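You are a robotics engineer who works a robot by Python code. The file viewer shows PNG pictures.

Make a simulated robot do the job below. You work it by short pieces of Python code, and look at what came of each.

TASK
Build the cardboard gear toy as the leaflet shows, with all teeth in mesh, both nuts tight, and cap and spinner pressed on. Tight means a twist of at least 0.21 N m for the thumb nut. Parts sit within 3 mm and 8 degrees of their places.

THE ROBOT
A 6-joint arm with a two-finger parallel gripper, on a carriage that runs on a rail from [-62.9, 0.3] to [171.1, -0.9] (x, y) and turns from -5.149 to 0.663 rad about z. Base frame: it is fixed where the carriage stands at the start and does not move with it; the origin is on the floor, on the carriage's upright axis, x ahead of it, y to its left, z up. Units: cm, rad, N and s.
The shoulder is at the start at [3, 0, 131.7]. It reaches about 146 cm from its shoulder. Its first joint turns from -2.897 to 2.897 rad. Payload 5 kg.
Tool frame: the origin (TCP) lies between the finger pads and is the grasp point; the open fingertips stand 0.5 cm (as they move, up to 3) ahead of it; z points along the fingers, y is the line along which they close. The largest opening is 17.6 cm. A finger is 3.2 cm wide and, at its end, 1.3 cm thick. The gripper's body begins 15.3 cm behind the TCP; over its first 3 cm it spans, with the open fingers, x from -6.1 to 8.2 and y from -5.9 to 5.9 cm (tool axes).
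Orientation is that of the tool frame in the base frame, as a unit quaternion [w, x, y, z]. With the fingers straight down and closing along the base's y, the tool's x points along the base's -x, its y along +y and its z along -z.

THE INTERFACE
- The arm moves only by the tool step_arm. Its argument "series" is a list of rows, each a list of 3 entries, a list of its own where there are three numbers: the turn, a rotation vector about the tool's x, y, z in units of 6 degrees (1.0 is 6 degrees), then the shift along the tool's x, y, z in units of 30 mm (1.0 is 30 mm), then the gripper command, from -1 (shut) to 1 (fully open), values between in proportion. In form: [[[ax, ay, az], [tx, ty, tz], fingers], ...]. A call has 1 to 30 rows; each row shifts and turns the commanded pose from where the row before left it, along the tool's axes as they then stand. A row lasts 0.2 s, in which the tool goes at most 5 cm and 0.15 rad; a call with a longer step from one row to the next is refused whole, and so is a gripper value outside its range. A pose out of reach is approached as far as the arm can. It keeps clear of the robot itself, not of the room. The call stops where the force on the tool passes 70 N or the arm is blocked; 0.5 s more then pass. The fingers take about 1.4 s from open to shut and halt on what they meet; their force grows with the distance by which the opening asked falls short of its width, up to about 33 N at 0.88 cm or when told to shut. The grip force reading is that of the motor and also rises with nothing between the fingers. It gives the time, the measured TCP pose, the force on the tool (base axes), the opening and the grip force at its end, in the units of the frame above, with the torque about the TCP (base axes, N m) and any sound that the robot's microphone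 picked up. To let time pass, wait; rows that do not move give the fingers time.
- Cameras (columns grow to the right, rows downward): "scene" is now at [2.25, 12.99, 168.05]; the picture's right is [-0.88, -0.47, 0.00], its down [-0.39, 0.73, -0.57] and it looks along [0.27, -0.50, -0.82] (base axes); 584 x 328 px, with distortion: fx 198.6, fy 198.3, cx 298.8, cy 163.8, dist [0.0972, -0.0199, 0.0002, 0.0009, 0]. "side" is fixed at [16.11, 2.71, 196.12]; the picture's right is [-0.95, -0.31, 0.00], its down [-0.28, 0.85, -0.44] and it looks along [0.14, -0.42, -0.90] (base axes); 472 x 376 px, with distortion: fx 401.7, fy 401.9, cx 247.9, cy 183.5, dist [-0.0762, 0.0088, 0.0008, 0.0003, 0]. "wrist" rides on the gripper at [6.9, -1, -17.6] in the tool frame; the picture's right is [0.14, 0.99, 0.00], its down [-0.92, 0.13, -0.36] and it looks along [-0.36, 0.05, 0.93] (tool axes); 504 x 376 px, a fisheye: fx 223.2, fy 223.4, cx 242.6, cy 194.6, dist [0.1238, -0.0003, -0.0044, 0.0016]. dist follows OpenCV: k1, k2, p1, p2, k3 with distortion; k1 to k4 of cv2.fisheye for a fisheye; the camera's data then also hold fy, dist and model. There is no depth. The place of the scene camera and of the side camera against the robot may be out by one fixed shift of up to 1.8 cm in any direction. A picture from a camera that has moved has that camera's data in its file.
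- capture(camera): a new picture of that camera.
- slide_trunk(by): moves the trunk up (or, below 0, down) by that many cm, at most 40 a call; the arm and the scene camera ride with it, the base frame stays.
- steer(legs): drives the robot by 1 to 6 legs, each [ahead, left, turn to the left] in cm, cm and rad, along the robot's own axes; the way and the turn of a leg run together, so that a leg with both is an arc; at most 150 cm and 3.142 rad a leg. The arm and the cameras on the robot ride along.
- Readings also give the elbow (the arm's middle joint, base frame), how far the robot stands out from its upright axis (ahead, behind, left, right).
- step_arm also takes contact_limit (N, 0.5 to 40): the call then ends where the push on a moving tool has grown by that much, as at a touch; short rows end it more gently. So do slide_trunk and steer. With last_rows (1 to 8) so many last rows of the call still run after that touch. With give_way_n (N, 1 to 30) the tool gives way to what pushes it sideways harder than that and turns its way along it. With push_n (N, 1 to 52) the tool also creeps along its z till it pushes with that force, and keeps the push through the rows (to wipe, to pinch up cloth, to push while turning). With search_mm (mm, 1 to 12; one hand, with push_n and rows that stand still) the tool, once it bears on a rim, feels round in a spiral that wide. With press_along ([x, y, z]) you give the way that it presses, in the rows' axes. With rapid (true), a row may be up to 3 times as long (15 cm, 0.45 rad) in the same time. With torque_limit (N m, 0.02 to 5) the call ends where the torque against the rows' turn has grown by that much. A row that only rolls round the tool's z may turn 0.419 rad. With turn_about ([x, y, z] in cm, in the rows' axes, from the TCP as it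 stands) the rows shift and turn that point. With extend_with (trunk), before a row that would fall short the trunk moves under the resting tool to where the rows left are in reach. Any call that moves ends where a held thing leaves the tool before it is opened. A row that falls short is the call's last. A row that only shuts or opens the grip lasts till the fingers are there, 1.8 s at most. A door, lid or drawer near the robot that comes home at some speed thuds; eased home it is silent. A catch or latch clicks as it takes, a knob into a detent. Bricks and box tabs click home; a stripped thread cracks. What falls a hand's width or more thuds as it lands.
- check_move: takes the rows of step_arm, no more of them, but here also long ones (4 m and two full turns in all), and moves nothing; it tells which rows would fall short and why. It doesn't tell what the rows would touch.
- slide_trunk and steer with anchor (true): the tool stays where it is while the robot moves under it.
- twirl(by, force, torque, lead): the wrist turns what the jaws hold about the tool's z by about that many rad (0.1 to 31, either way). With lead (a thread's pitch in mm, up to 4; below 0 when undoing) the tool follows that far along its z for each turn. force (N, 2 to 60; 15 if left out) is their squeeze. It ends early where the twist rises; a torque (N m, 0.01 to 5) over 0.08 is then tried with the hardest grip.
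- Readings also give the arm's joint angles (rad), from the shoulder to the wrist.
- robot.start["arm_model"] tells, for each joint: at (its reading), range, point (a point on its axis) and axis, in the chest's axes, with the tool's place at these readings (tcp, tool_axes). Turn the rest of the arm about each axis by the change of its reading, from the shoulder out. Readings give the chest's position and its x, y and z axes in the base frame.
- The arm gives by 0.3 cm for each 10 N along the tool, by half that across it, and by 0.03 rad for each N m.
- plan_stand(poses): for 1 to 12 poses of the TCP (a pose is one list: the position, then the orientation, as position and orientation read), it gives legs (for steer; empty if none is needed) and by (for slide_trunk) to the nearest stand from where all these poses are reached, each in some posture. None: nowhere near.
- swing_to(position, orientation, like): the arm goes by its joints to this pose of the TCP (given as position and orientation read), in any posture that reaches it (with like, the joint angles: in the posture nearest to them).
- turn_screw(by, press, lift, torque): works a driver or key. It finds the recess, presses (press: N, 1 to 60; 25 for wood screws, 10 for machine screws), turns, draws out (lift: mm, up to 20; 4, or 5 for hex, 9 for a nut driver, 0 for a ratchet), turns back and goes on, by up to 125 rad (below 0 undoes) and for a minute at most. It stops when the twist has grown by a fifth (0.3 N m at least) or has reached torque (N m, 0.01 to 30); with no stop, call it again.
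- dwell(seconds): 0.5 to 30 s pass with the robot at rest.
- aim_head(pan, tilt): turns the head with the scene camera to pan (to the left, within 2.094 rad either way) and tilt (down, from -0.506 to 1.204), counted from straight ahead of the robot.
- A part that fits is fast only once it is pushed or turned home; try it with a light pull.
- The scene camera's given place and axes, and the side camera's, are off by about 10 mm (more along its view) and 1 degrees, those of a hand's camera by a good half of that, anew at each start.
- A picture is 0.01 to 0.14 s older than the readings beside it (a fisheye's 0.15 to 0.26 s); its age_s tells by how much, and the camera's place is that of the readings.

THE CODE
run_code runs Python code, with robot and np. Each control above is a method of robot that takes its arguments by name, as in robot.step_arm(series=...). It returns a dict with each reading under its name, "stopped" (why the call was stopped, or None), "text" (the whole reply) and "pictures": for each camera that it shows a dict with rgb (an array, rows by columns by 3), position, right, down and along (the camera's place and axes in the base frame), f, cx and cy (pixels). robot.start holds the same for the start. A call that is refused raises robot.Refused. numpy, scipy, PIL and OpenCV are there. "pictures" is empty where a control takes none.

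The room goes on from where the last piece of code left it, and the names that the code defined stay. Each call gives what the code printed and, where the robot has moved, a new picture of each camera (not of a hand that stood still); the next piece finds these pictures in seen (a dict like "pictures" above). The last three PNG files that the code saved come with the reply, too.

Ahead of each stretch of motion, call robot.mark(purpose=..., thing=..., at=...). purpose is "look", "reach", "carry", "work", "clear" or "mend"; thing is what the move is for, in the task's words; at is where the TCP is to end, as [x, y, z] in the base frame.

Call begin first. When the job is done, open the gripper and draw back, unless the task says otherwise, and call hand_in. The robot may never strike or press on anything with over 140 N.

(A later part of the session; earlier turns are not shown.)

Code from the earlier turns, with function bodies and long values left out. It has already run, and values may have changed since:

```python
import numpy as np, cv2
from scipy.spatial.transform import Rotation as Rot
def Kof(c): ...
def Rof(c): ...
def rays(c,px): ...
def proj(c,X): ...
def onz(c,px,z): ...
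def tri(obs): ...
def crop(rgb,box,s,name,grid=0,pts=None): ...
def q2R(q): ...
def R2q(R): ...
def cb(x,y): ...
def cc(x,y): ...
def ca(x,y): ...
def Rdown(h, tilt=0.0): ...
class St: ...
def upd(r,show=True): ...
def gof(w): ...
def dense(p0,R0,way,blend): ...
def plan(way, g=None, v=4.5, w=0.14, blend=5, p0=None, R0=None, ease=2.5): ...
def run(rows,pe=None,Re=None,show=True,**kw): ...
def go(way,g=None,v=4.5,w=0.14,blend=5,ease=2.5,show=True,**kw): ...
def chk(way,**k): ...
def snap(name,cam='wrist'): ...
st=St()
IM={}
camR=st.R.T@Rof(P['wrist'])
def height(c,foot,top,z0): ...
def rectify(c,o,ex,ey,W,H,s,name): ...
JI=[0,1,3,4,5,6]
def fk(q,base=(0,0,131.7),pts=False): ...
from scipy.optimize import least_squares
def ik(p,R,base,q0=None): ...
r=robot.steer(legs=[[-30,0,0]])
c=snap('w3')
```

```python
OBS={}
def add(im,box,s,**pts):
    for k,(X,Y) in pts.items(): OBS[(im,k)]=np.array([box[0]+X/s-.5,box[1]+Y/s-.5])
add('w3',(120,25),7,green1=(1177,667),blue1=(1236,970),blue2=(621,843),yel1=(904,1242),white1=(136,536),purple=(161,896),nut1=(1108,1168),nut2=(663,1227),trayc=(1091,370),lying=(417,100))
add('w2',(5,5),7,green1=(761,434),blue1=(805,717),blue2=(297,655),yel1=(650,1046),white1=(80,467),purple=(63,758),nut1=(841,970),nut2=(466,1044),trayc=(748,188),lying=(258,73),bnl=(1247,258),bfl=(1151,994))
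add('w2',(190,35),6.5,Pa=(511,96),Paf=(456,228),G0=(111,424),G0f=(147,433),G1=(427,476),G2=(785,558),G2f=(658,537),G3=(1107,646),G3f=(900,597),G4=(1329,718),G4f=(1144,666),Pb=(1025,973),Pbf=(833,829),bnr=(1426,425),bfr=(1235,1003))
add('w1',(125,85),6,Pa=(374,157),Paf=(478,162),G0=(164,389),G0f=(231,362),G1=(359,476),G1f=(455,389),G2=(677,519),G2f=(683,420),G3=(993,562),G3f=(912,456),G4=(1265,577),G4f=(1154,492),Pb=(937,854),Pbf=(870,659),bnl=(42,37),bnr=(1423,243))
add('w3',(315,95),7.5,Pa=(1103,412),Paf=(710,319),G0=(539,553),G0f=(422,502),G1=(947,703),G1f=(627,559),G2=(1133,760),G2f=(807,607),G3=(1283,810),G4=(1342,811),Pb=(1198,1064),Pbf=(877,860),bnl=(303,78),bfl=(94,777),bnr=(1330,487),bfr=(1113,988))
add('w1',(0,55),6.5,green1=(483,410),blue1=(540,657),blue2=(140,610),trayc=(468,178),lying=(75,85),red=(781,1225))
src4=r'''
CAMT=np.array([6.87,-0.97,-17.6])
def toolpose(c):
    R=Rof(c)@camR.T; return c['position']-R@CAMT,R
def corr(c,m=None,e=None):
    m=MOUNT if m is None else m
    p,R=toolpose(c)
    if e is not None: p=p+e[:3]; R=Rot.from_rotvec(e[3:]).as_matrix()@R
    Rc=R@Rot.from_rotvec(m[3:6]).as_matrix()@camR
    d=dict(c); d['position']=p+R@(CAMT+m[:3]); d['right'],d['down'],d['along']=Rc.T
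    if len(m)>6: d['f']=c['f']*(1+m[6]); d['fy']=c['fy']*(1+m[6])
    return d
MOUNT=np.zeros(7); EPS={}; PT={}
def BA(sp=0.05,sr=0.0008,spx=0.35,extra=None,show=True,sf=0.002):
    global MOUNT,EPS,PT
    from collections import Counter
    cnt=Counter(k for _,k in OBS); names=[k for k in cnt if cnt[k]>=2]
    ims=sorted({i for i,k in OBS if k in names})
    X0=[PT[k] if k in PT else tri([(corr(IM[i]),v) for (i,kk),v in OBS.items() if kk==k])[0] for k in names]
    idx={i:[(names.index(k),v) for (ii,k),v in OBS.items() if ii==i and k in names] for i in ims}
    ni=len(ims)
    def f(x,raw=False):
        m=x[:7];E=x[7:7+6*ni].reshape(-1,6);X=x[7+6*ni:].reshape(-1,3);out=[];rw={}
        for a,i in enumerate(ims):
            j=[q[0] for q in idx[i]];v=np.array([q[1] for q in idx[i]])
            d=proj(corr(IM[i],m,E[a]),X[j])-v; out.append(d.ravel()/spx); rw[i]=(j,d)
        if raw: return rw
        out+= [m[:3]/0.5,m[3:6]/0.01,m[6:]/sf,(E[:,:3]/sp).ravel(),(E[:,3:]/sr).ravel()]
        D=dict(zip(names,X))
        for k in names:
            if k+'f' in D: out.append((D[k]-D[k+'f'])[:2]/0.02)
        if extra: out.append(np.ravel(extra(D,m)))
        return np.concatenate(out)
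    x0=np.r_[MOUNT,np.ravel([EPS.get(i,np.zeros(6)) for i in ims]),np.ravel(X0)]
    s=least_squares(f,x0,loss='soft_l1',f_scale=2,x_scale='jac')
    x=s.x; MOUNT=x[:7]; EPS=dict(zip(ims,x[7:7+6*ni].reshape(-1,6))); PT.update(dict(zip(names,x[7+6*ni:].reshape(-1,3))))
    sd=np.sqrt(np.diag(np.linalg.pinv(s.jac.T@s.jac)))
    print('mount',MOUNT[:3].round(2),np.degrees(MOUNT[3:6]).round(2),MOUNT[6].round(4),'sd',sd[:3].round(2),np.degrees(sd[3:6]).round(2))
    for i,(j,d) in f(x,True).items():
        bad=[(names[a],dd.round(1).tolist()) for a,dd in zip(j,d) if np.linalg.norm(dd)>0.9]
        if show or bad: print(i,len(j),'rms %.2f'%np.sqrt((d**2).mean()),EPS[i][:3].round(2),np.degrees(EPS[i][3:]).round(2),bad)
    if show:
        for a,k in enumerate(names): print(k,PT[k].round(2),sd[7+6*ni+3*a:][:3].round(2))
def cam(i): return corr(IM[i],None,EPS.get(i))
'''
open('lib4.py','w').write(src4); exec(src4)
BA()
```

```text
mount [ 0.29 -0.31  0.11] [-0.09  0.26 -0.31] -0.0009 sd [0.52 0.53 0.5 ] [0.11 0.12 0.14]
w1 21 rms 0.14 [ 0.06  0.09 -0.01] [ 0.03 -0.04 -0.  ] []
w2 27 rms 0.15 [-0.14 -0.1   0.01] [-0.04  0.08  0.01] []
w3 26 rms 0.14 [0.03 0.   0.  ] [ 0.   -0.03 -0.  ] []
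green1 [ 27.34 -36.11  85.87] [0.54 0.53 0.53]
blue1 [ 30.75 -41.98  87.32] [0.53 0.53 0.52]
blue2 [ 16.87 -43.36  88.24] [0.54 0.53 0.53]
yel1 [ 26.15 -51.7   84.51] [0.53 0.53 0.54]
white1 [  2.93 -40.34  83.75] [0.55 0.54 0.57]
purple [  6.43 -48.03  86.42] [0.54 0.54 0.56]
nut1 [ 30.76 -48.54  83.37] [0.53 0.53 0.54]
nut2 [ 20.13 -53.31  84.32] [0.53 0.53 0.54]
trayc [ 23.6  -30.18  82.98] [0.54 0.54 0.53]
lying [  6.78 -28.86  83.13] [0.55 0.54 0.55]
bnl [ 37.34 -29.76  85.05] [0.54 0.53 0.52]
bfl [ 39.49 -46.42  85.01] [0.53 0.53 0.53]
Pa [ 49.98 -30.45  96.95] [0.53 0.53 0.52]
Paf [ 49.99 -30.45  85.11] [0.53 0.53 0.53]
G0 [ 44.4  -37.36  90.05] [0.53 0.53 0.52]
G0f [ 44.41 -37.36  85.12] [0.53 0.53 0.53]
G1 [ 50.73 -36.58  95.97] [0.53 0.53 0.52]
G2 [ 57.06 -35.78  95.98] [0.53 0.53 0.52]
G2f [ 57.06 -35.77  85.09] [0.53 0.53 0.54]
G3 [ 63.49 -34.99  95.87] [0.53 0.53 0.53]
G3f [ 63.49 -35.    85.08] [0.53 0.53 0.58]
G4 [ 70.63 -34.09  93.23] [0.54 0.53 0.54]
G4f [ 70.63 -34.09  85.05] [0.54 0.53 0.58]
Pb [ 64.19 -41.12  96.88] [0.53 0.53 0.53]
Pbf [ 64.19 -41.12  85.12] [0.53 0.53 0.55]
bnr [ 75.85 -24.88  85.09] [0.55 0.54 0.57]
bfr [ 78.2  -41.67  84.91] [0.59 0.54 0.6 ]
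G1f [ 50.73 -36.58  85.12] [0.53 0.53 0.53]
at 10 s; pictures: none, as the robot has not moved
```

```python
crop(IM['w2'],(100,150,160,225),12,'a.png',grid=10)
crop(IM['w3'],(320,180,385,255),12,'b.png',grid=10)
def toolcam(m=None):
    m=MOUNT if m is None else m
    d={k:IM['w1'][k] for k in ['f','fy','cx','cy','dist','model']}
    Rc=Rot.from_rotvec(m[3:6]).as_matrix()@camR
    d['position']=CAMT+m[:3]; d['right'],d['down'],d['along']=Rc.T; d['f']*=1+m[6]; d['fy']*=1+m[6]
    return d
fp=np.array([(142.0,162.2),(142.0,195.7),(343.3,189.8),(333.6,221)])
def f(x):
    m=np.r_[x[:3],MOUNT[3:]]; hw=x[3]
    X=[(hw,-8.81,.5),(-hw,-8.81,.5),(hw,8.81,.5),(-hw,8.81,.5)]
    return (proj(toolcam(m),X)-fp).ravel()
s=least_squares(f,[0,0,0,1.6]); print(s.x,s.fun.round(2))
```

```text
[-0.26621284 -0.01195864  0.34456312  1.54586277] [-0.15 -0.23  0.19  0.02  0.03  0.26 -0.07 -0.05]
at 10 s; pictures: a.png, b.png
```

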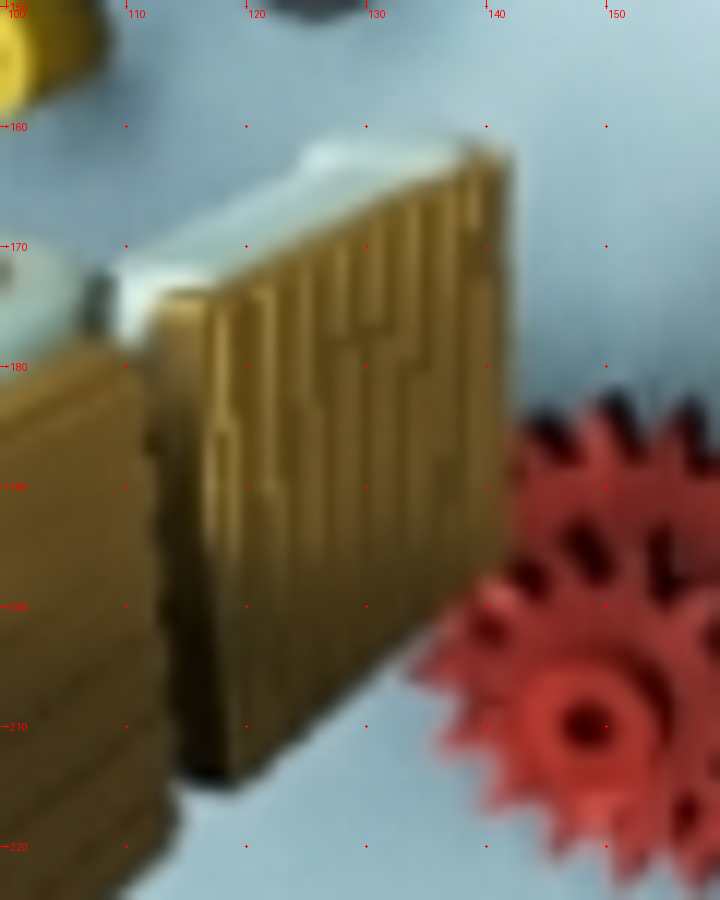

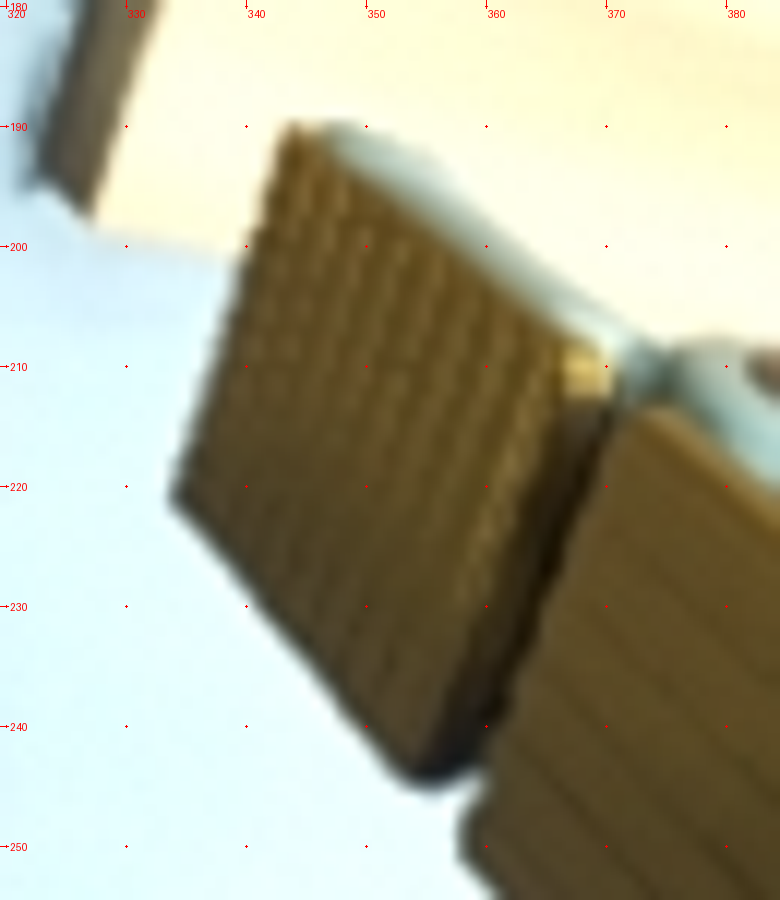

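```python
def extra(D,m):
    hw=1.55
    X=[(hw,-8.81,.5),(-hw,-8.81,.5),(hw,8.81,.5),(-hw,8.81,.5)]
    return (proj(toolcam(m),X)-fp).ravel()/1.5
BA(extra=extra,show=False)
print({k:PT[k].round(2).tolist() for k in ['white1','lying','G0','G1','G4','trayc']})
H=-33
tgt=np.r_[PT['white1'][:2],94.]
robot.mark(purpose='reach',thing='white spacer',at=[tgt[0],tgt[1],86])
go([(tgt,Rdown(H))],g=gof(3.8))
c=snap('w4'); crop(c,(0,0,504,376),2.5,'a.png',grid=20)
s_=robot.capture(camera='side')['pictures']['side']; crop(s_,(270,100,472,300),6,'b.png',grid=20);
```

```text
mount [-0.24 -0.02  0.31] [-0.09  0.25 -0.3 ] -0.0009 sd [0.09 0.09 0.15] [0.11 0.12 0.13]
{'white1': [3.31, -40.82, 83.56], 'lying': [7.17, -29.34, 82.94], 'G0': [44.76, -37.84, 89.87], 'G1': [51.09, -37.06, 95.79], 'G4': [70.98, -34.58, 93.05], 'trayc': [23.98, -30.67, 82.8]}
t 12.8 p [3.49, -41.01, 94.23] h -33.0 z [ 0.002  0.001 -1.   ] F [0.4, 0.0, 0.8] T [-0.02, 0.01, 0.02] open 3.79 0.1  
   > joints allow a turn about the tool's z of: [3.491, -2.793]
   err [ 0.18 -0.19  0.23] [ 0.08 -0.14  0.01]
at 13 s; pictures: scene, wrist, side, a.png, b.png
```

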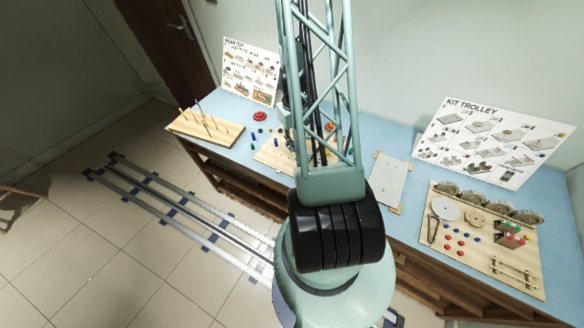

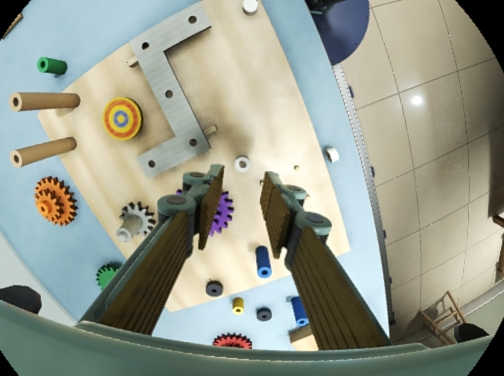

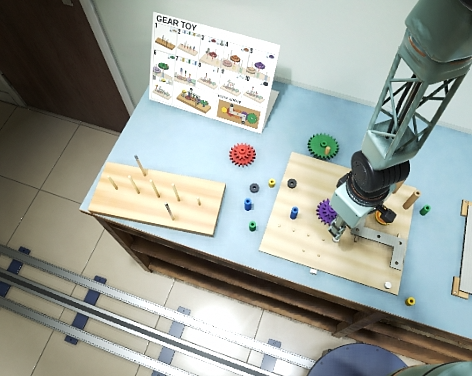

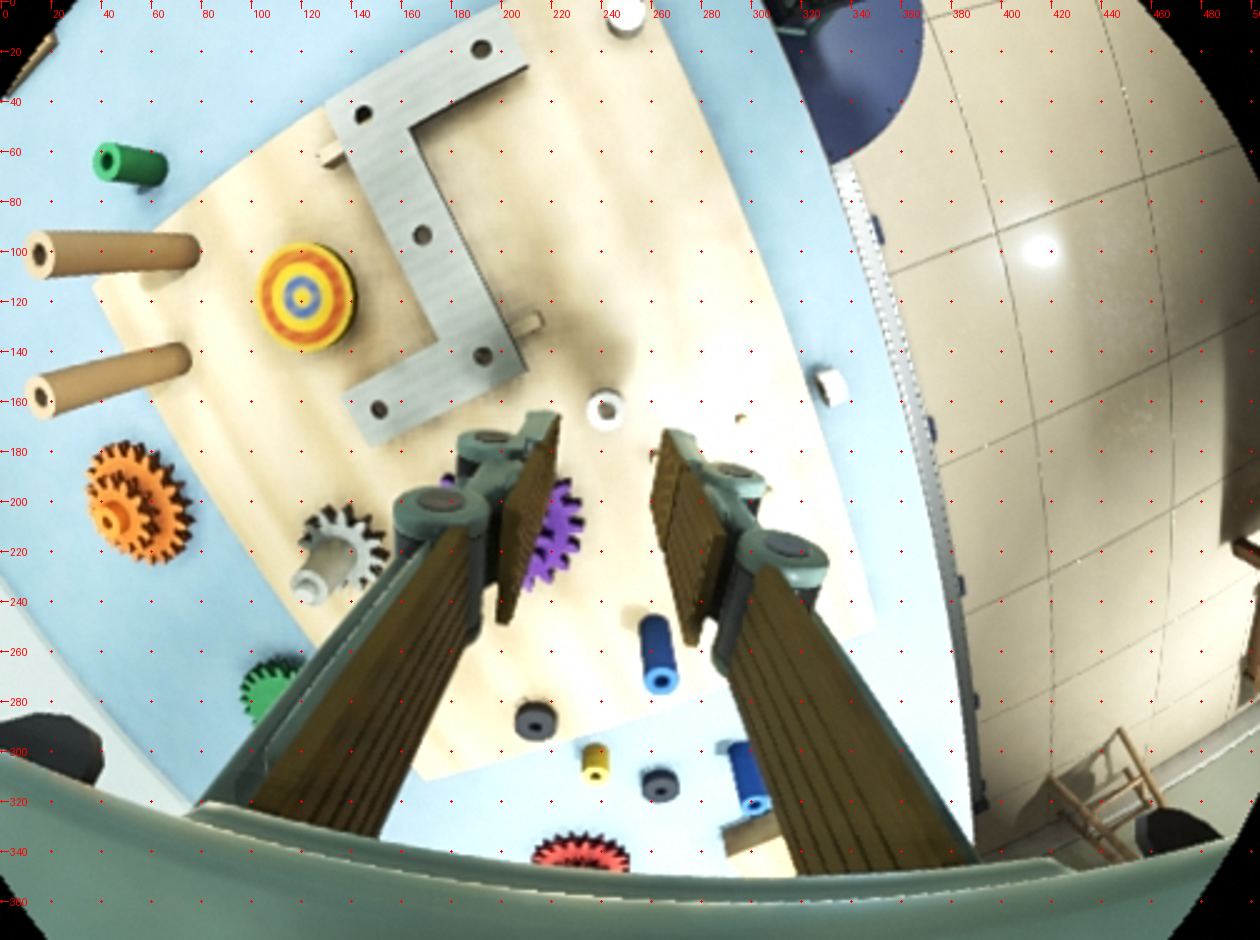

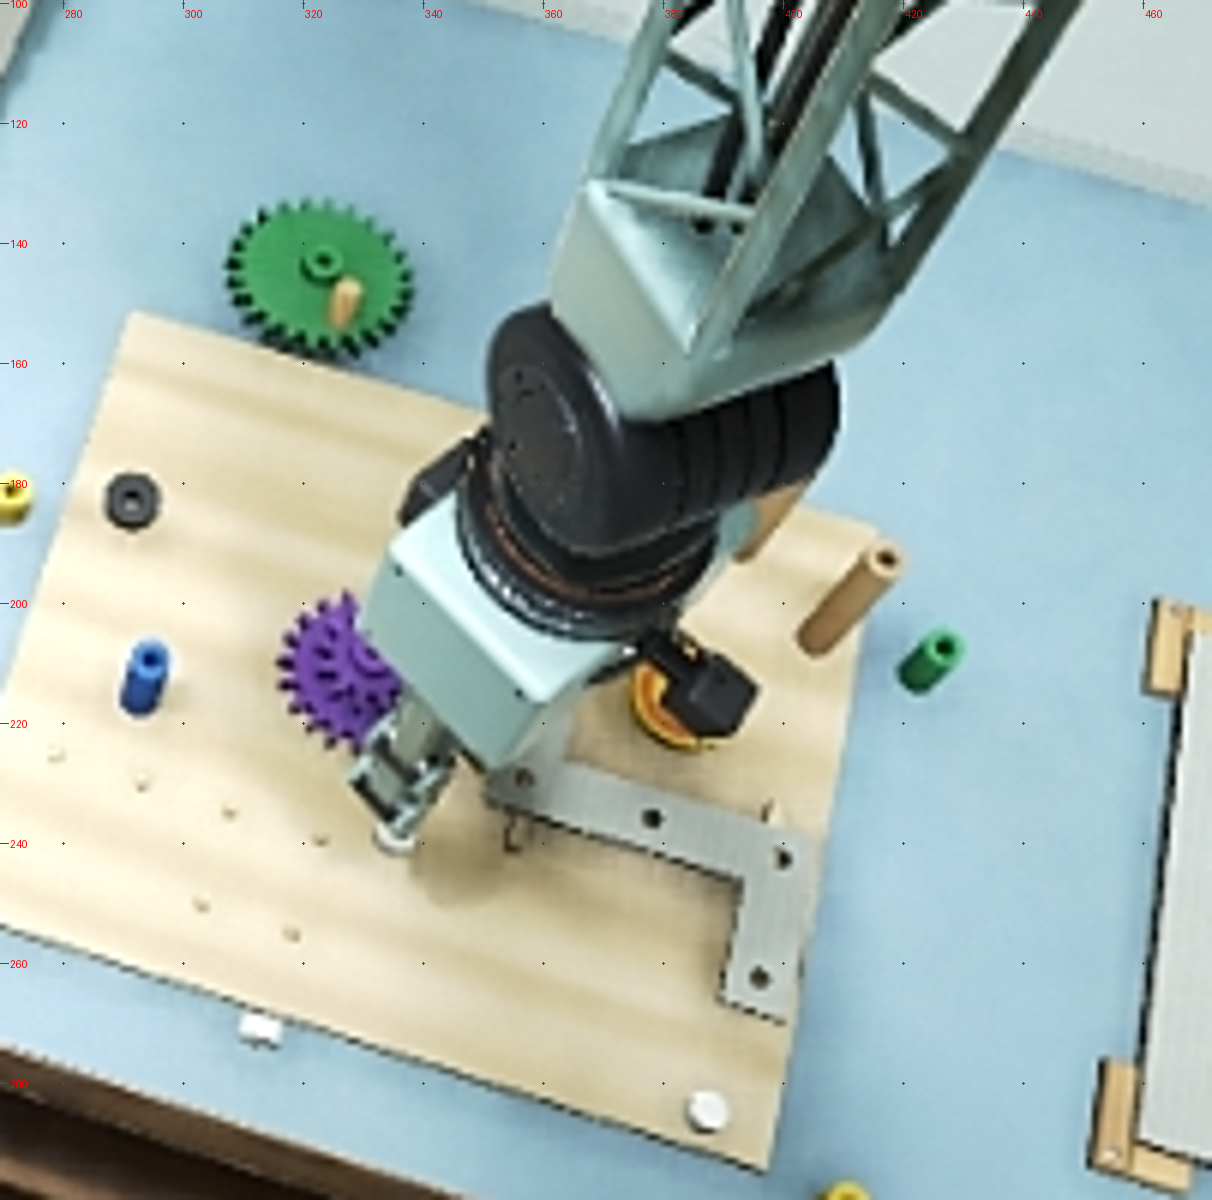

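```python
crop(IM['w4'],(200,135,350,330),7,'a.png',grid=10)
crop(IM['w4'],(5,0,265,245),5.5,'b.png',grid=10)
crop(IM['w3'],(5,5,165,205),7,'c.png',grid=10);
```

```text
at 13 s; pictures: a.png, b.png, c.png
```

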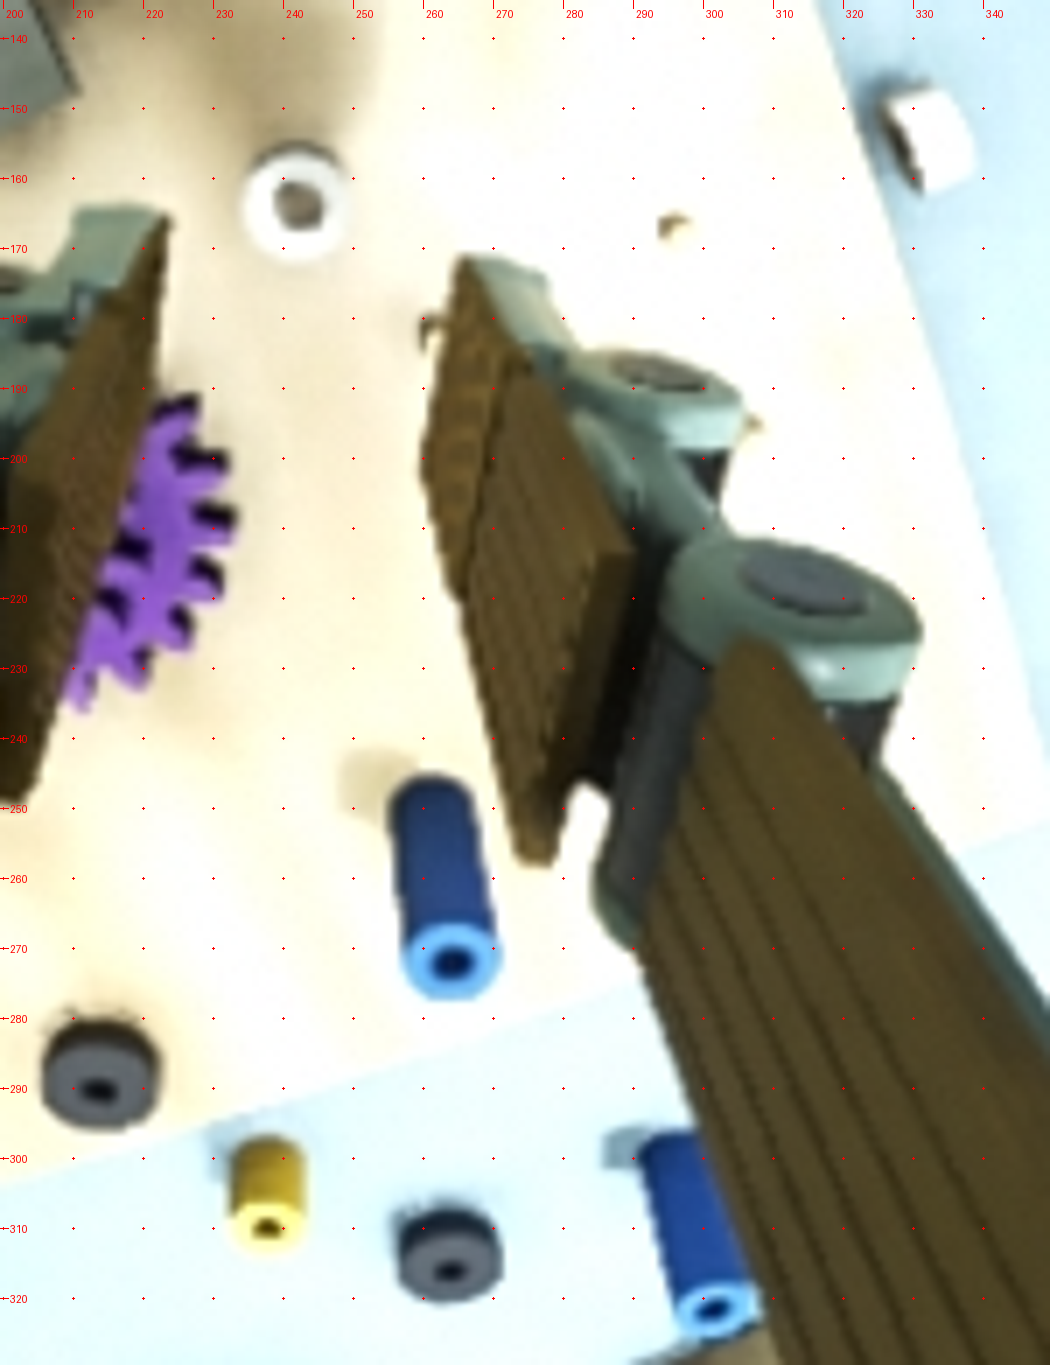

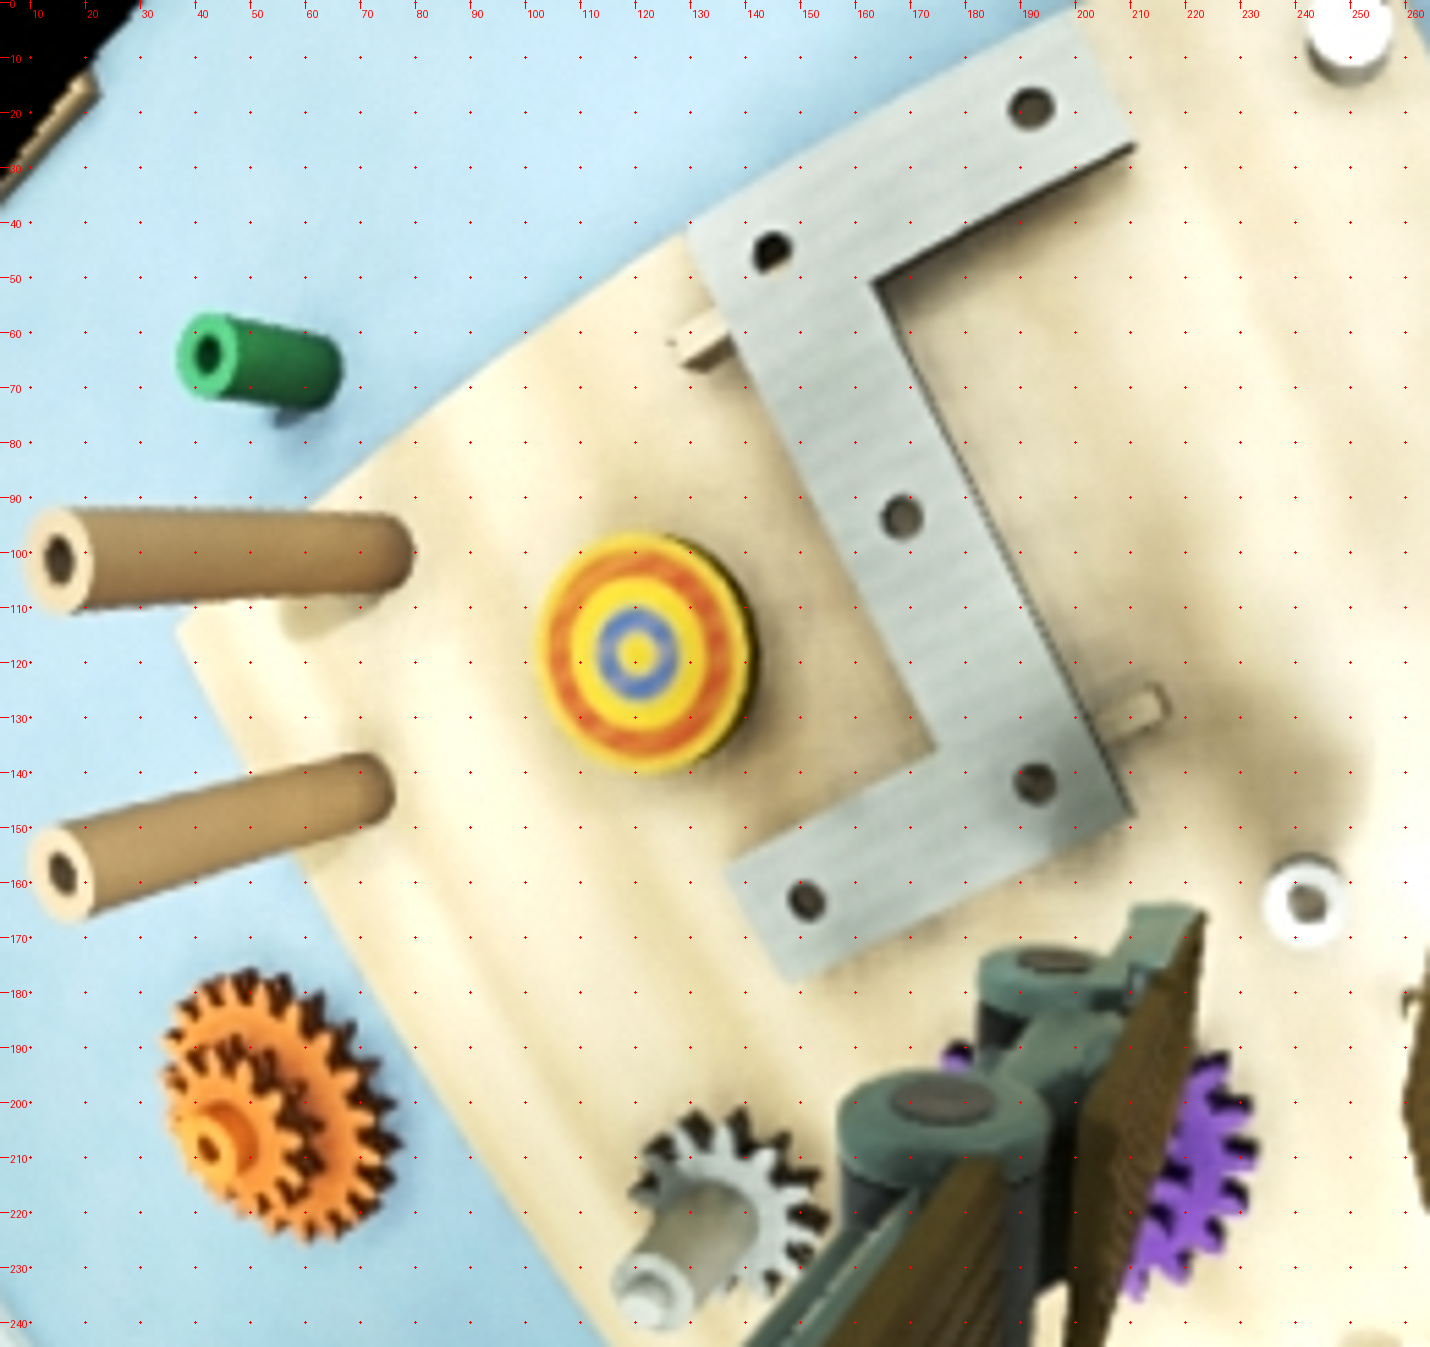

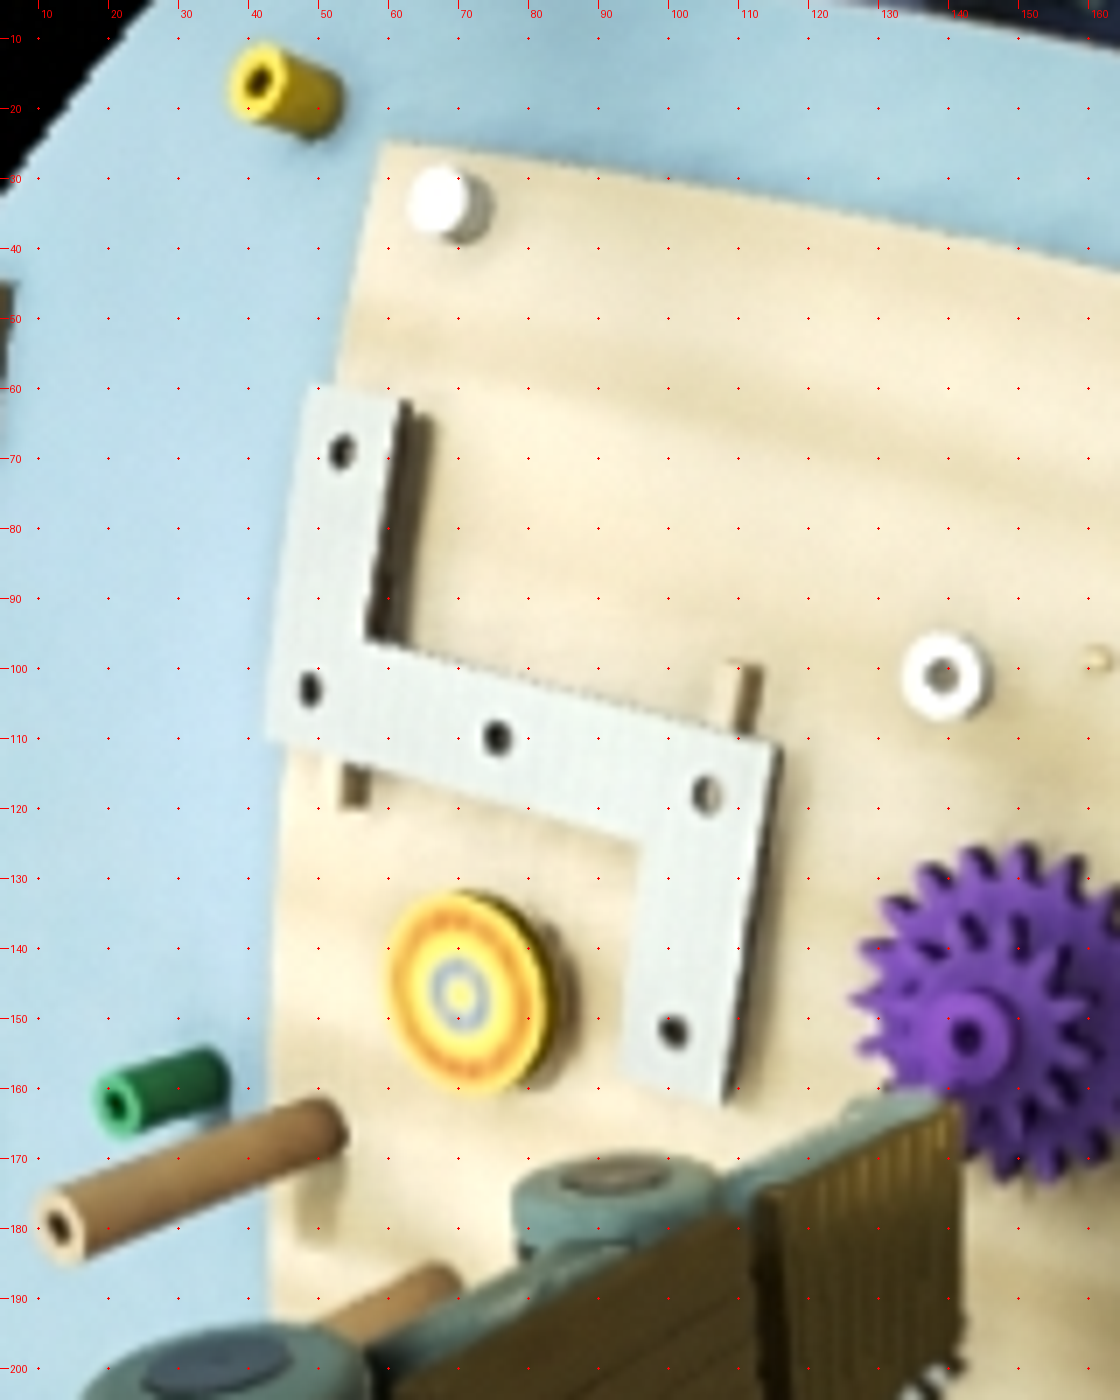

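```python
add('w4',(200,135),7,white1=(298,206),blue2=(452,962),nut2=(99,1090),yel1=(267,1228),nut1=(450,1271),blue1=(714,1308),lying=(929,139))
add('w4',(5,0),5.5,green2=(208,355),tube2=(59,559),tube1=(63,873),spin=(637,654),h1=(1032,107),h2=(772,252),h3=(902,517),h4=(1035,783),h5=(807,901),orange=(208,1151),cap=(1350,24),pinion=(641,1305))
add('w3',(5,5),7,yel2=(259,82),cap=(438,201),h1=(342,452),h2=(310,689),h3=(497,737),h4=(707,794),h5=(674,1031),spin=(460,994),green2=(117,1102),tube2=(59,1226))
BA(extra=extra)
tc=toolcam()
for px,y in [((200+171/7-.5,135+216/7-.5),-1.9),((200+457/7-.5,135+256/7-.5),1.9),((200+419/7-.5,135+465/7-.5),1.9)]:
    d=rays(tc,px)[0]; t=(y-tc['position'][1])/d[1]
    x=1.55 if px[1]<190 else -1.55
    t2=(x-tc['position'][0])/d[0]
    print((tc['position']+t*d).round(2),(tc['position']+t2*d).round(2))
```

```text
mount [-0.27 -0.04  0.33] [-0.1   0.29 -0.31] -0.0013 sd [0.08 0.08 0.14] [0.09 0.1  0.11]
w1 21 rms 0.15 [ 0.08  0.1  -0.01] [ 0.03 -0.04 -0.01] []
w2 27 rms 0.15 [-0.14 -0.11  0.01] [-0.04  0.09 -0.  ] []
w3 35 rms 0.16 [ 0.01  0.01 -0.02] [ 0.   -0.05 -0.04] []
w4 16 rms 0.12 [ 0.01 -0.01  0.02] [-0.01  0.01  0.06] []
green1 [ 27.69 -36.59  85.66] [0.09 0.08 0.17]
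blue1 [ 31.08 -42.48  87.06] [0.08 0.08 0.15]
blue2 [ 17.15 -43.86  87.93] [0.08 0.07 0.15]
yel1 [ 26.46 -52.23  84.2 ] [0.08 0.08 0.17]
white1 [  3.39 -40.79  83.68] [0.08 0.08 0.18]
purple [  6.79 -48.49  86.22] [0.13 0.1  0.22]
nut1 [ 31.12 -49.03  83.24] [0.09 0.08 0.17]
nut2 [ 20.47 -53.81  84.11] [0.08 0.08 0.17]
trayc [ 23.95 -30.66  82.79] [0.1  0.09 0.18]
lying [  7.24 -29.34  83.06] [0.09 0.09 0.16]
bnl [ 37.69 -30.25  84.84] [0.1  0.09 0.17]
bfl [ 39.84 -46.91  84.78] [0.09 0.09 0.19]
Pa [ 50.34 -30.94  96.74] [0.1  0.1  0.16]
Paf [ 50.34 -30.94  84.9 ] [0.1  0.1  0.19]
G0 [ 44.75 -37.85  89.84] [0.09 0.09 0.16]
G0f [ 44.76 -37.85  84.91] [0.09 0.09 0.18]
G1 [ 51.08 -37.07  95.76] [0.09 0.09 0.16]
G2 [ 57.42 -36.28  95.77] [0.1  0.1  0.17]
G2f [ 57.42 -36.27  84.89] [0.1 0.1 0.2]
G3 [ 63.85 -35.49  95.66] [0.12 0.11 0.19]
G3f [ 63.85 -35.49  84.88] [0.12 0.11 0.29]
G4 [ 70.99 -34.59  93.03] [0.15 0.12 0.21]
G4f [ 70.99 -34.58  84.85] [0.15 0.12 0.29]
Pb [ 64.55 -41.62  96.68] [0.11 0.11 0.18]
Pbf [ 64.55 -41.61  84.91] [0.11 0.11 0.22]
bnr [ 76.2  -25.38  84.91] [0.19 0.15 0.27]
bfr [ 78.55 -42.16  84.72] [0.29 0.15 0.34]
G1f [ 51.09 -37.07  84.9 ] [0.09 0.09 0.19]
green2 [-20.22 -57.72  85.88] [0.2  0.18 0.27]
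tube2 [-14.81 -57.79  92.61] [0.14 0.15 0.2 ]
spin [ -8.63 -51.87  84.56] [0.11 0.12 0.23]
h1 [-14.54 -38.67  84.63] [0.16 0.1  0.28]
h2 [-14.57 -44.86  84.64] [0.16 0.11 0.27]
h3 [ -8.19 -44.89  84.63] [0.11 0.1  0.23]
h4 [ -1.83 -44.95  84.56] [0.09 0.09 0.21]
h5 [ -1.85 -51.1   84.59] [0.09 0.1  0.21]
cap [-13.55 -32.    83.96] [0.15 0.12 0.26]
[ 1.94 -1.9   1.38] [ 1.55 -1.97  2.93]
[1.52 1.9  3.07] [1.55 1.88 2.95]
[-1.54  1.9   3.01] [-1.55  1.91  3.05]
at 13 s; pictures: none, as the robot has not moved
```

```python
for k in ['w1','w2','w3','w4']:
    c=IM[k]; p,R=toolpose(c); print(k,'cam-derived',p.round(2),'reading-cam',(c['tp']-p).round(2),'BA-cam',EPS[k][:3].round(2),'rot',np.degrees(Rot.from_matrix(c['tR']@R.T).as_rotvec()).round(2),c['age_s'])
for i in range(3):
    c=robot.capture(camera='wrist')['pictures']['wrist']; print(c['position'],c['along'],np.abs(c['rgb'].astype(int)-IM['w4']['rgb']).mean())
print(seen['wrist']['position'], st.r['pictures'].keys())
q=np.array(st.r['joint angles'])[JI]; print(fk(q,st.r['chest position'])[0],st.p,st.r['chest position'],st.r['chest axes'])
print(robot.check_move(series=[[[0,0,0],[0,0,1],st.g]]))
```

```text
w1 cam-derived [ 57.87 -36.13 104.2 ] reading-cam [-0.03 -0.05  0.07] BA-cam [ 0.08  0.1  -0.01] rot [-0.14 -0.04  0.06] 0.172
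w2 cam-derived [ 52.1  -44.11 104.08] reading-cam [ 0.04 -0.17  0.04] BA-cam [-0.14 -0.11  0.01] rot [-0.08 -0.1   0.09] 0.184
w3 cam-derived [ 22.62 -44.05 104.09] reading-cam [-0.17 -0.03  0.01] BA-cam [ 0.01  0.01 -0.02] rot [-0.02 -0.1  -0.14] 0.193
w4 cam-derived [  3.54 -40.85  94.23] reading-cam [-0.05 -0.16 -0.  ] BA-cam [ 0.01 -0.01  0.02] rot [-0.18 -0.09  0.05] 0.186
[ -2.76 -37.99 111.84] [ 0.3299 -0.1498 -0.9321] 21.069741711696498
[ -2.76 -37.99 111.84] [ 0.3299 -0.1498 -0.9321] 15.494007162557695
[ -2.76 -37.99 111.84] [ 0.3299 -0.1498 -0.9321] 22.304904733761116
[ -2.76 -37.99 111.84] dict_keys([])
[  3.39605534 -40.85854708  94.06982027] [  3.49 -41.01  94.23] [-29.61, 0.16, 131.67] [[1.0, -0.0011, 0.0], [0.0011, 1.0, -0.0001], [0.0, 0.0001, 1.0]]
{'stopped': None, 'text': 'every row is in reach', 'every row is in reach': '', 'pictures': {}}
at 13 s; pictures: scene, wrist, side
```

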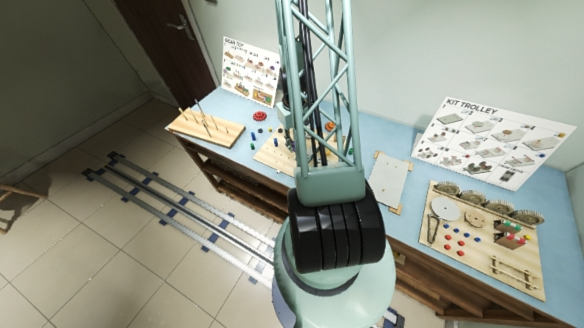

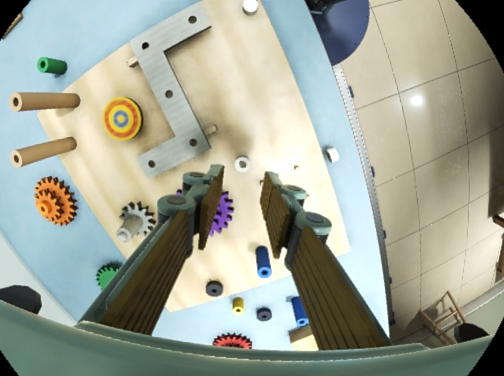

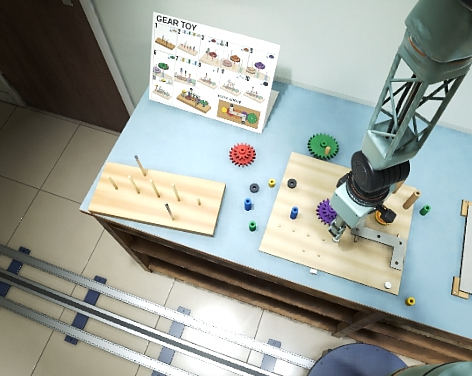

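```python
def truepose(i):
    p,R=toolpose(IM[i]); e=EPS.get(i,np.zeros(6)); return p+e[:3],Rot.from_rotvec(e[3:]).as_matrix()@R
def grip(w,**k):
    g=gof(w); r=robot.step_arm(series=[[[0,0,0],[0,0,0],g]],**k); st.g=g; return upd(r)
st.cp,_=truepose('w4')
tgt=np.r_[PT['white1'][:2],86.0]
go([(tgt,Rdown(H))],v=3)
c=snap('w5'); crop(c,(180,130,310,260),8,'a.png',grid=10)
```

```text
t 14.4 p [3.12, -40.92, 85.84] h -33.0 z [-0.001  0.002 -1.   ] F [-0.3, -0.3, 1.7] T [-0.09, -0.06, 0.01] open 3.79 0.1  
   > joints allow a turn about the tool's z of: [3.316, -2.618]
   err [-0.27 -0.13 -0.16] [0.14 0.08 0.01]
at 14 s; pictures: scene, wrist, side, a.png
```

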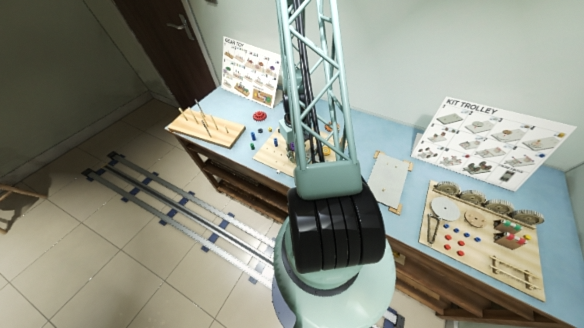

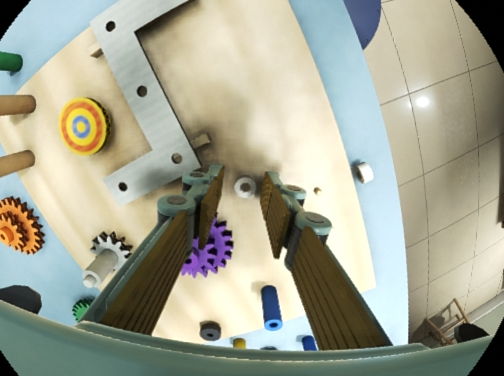

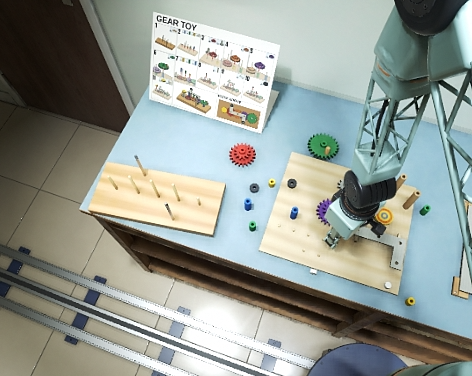

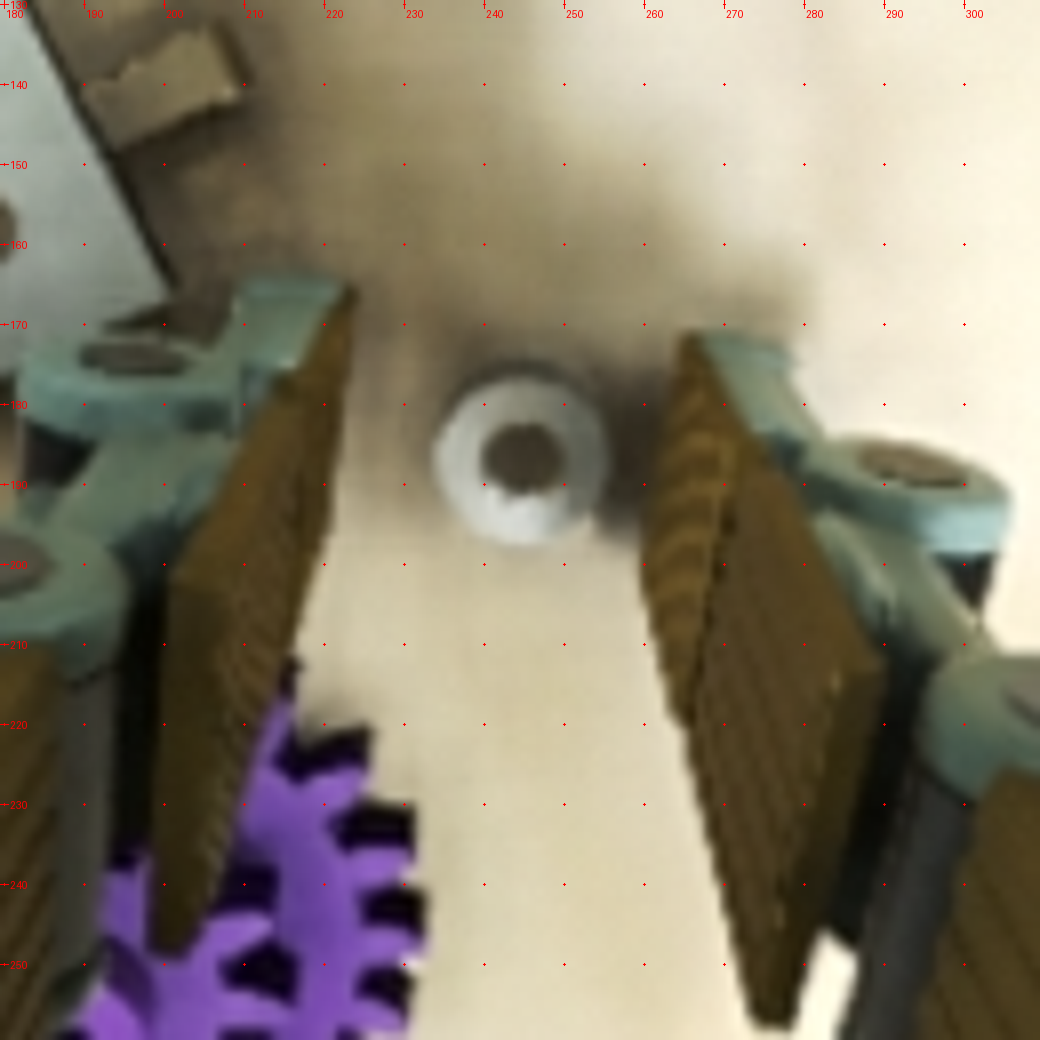

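```python
def intool(px,z): 
    return onz(toolcam(),px,z)[0]
print(intool((244.7,186.7),2.16))
st.cp=np.array([3.15,-40.75,85.75])
grip(1.4)
c=snap('w6'); crop(c,(200,150,290,240),10,'a.png',grid=10)
```

```text
[0.0127676  0.19591497 2.16      ]
t 15.1 p [3.14, -40.92, 85.83] h -33.0 z [ 0.  0. -1.] F [-0.4, -0.9, -1.4] T [0.0, 0.01, -0.01] open 1.98 16.4  
   > mean force: [-0.09, 0.23, 0.23]
   > joints allow a turn about the tool's z of: [3.316, -2.618]
at 15 s; pictures: scene, wrist, side, a.png
```

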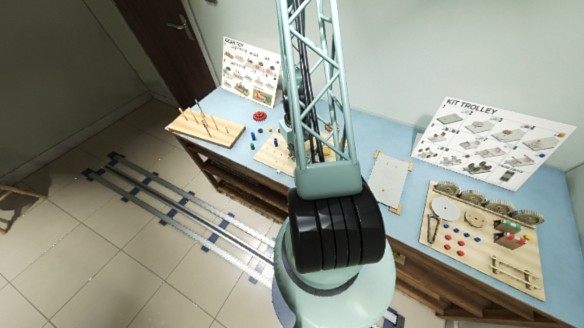

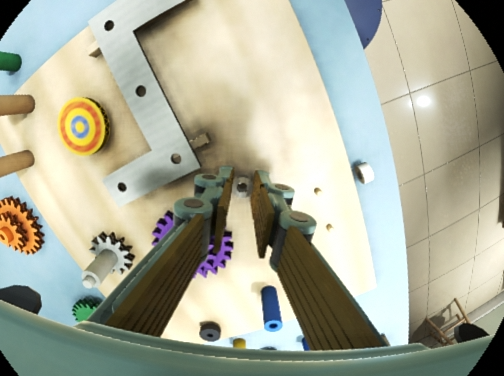

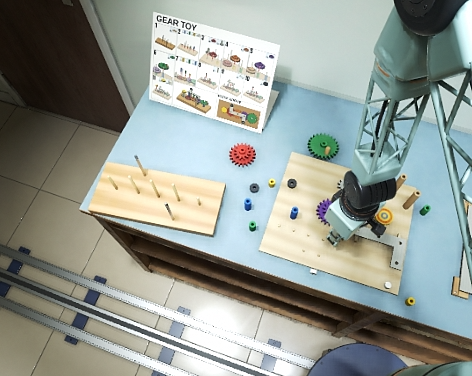

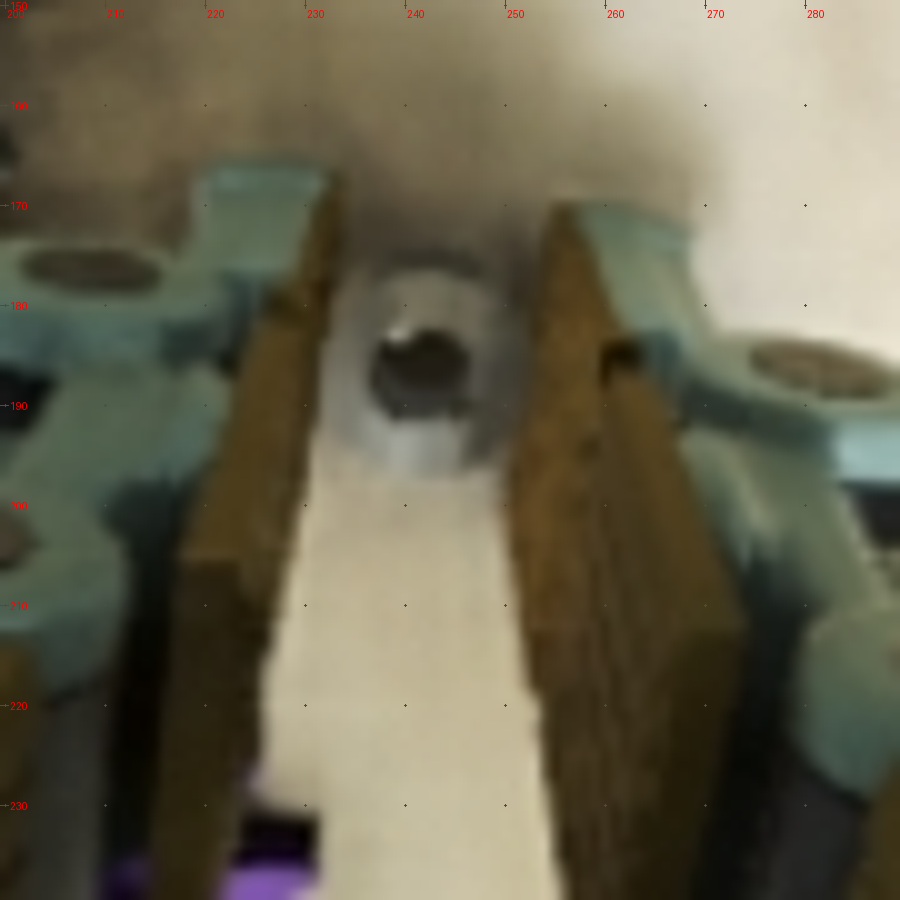

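```python
print(intool((241.6,186.8),2.16))
G1=PT['G1']
robot.mark(purpose='carry',thing='white spacer',at=[G1[0],G1[1],88.2])
go([(st.cp+[0,0,8],None),(np.r_[G1[:2]+[-14,-1],102.5],None),(np.r_[G1[:2],101.8],None)],blend=7)
c=snap('w7'); crop(c,(160,80,330,300),6,'a.png',grid=10,pts=proj(corr(c),[PT[k] for k in ['G0','G1','G2','G3','G4','Pa','Pb','G1f','G0f']]))
```

```text
[-0.03778915 -0.08552655  2.16      ]
t 18.6 p [51.13, -37.08, 101.73] h -33.0 z [ 0.  0. -1.] F [0.8, 0.0, -0.2] T [-0.04, -0.02, 0.0] open 1.98 16.1  
   > joints allow a turn about the tool's z of: [2.793, -3.142]
   err [ 0.05 -0.01 -0.07] [ 0.   -0.    0.01]
at 19 s; pictures: scene, wrist, side, a.png
```

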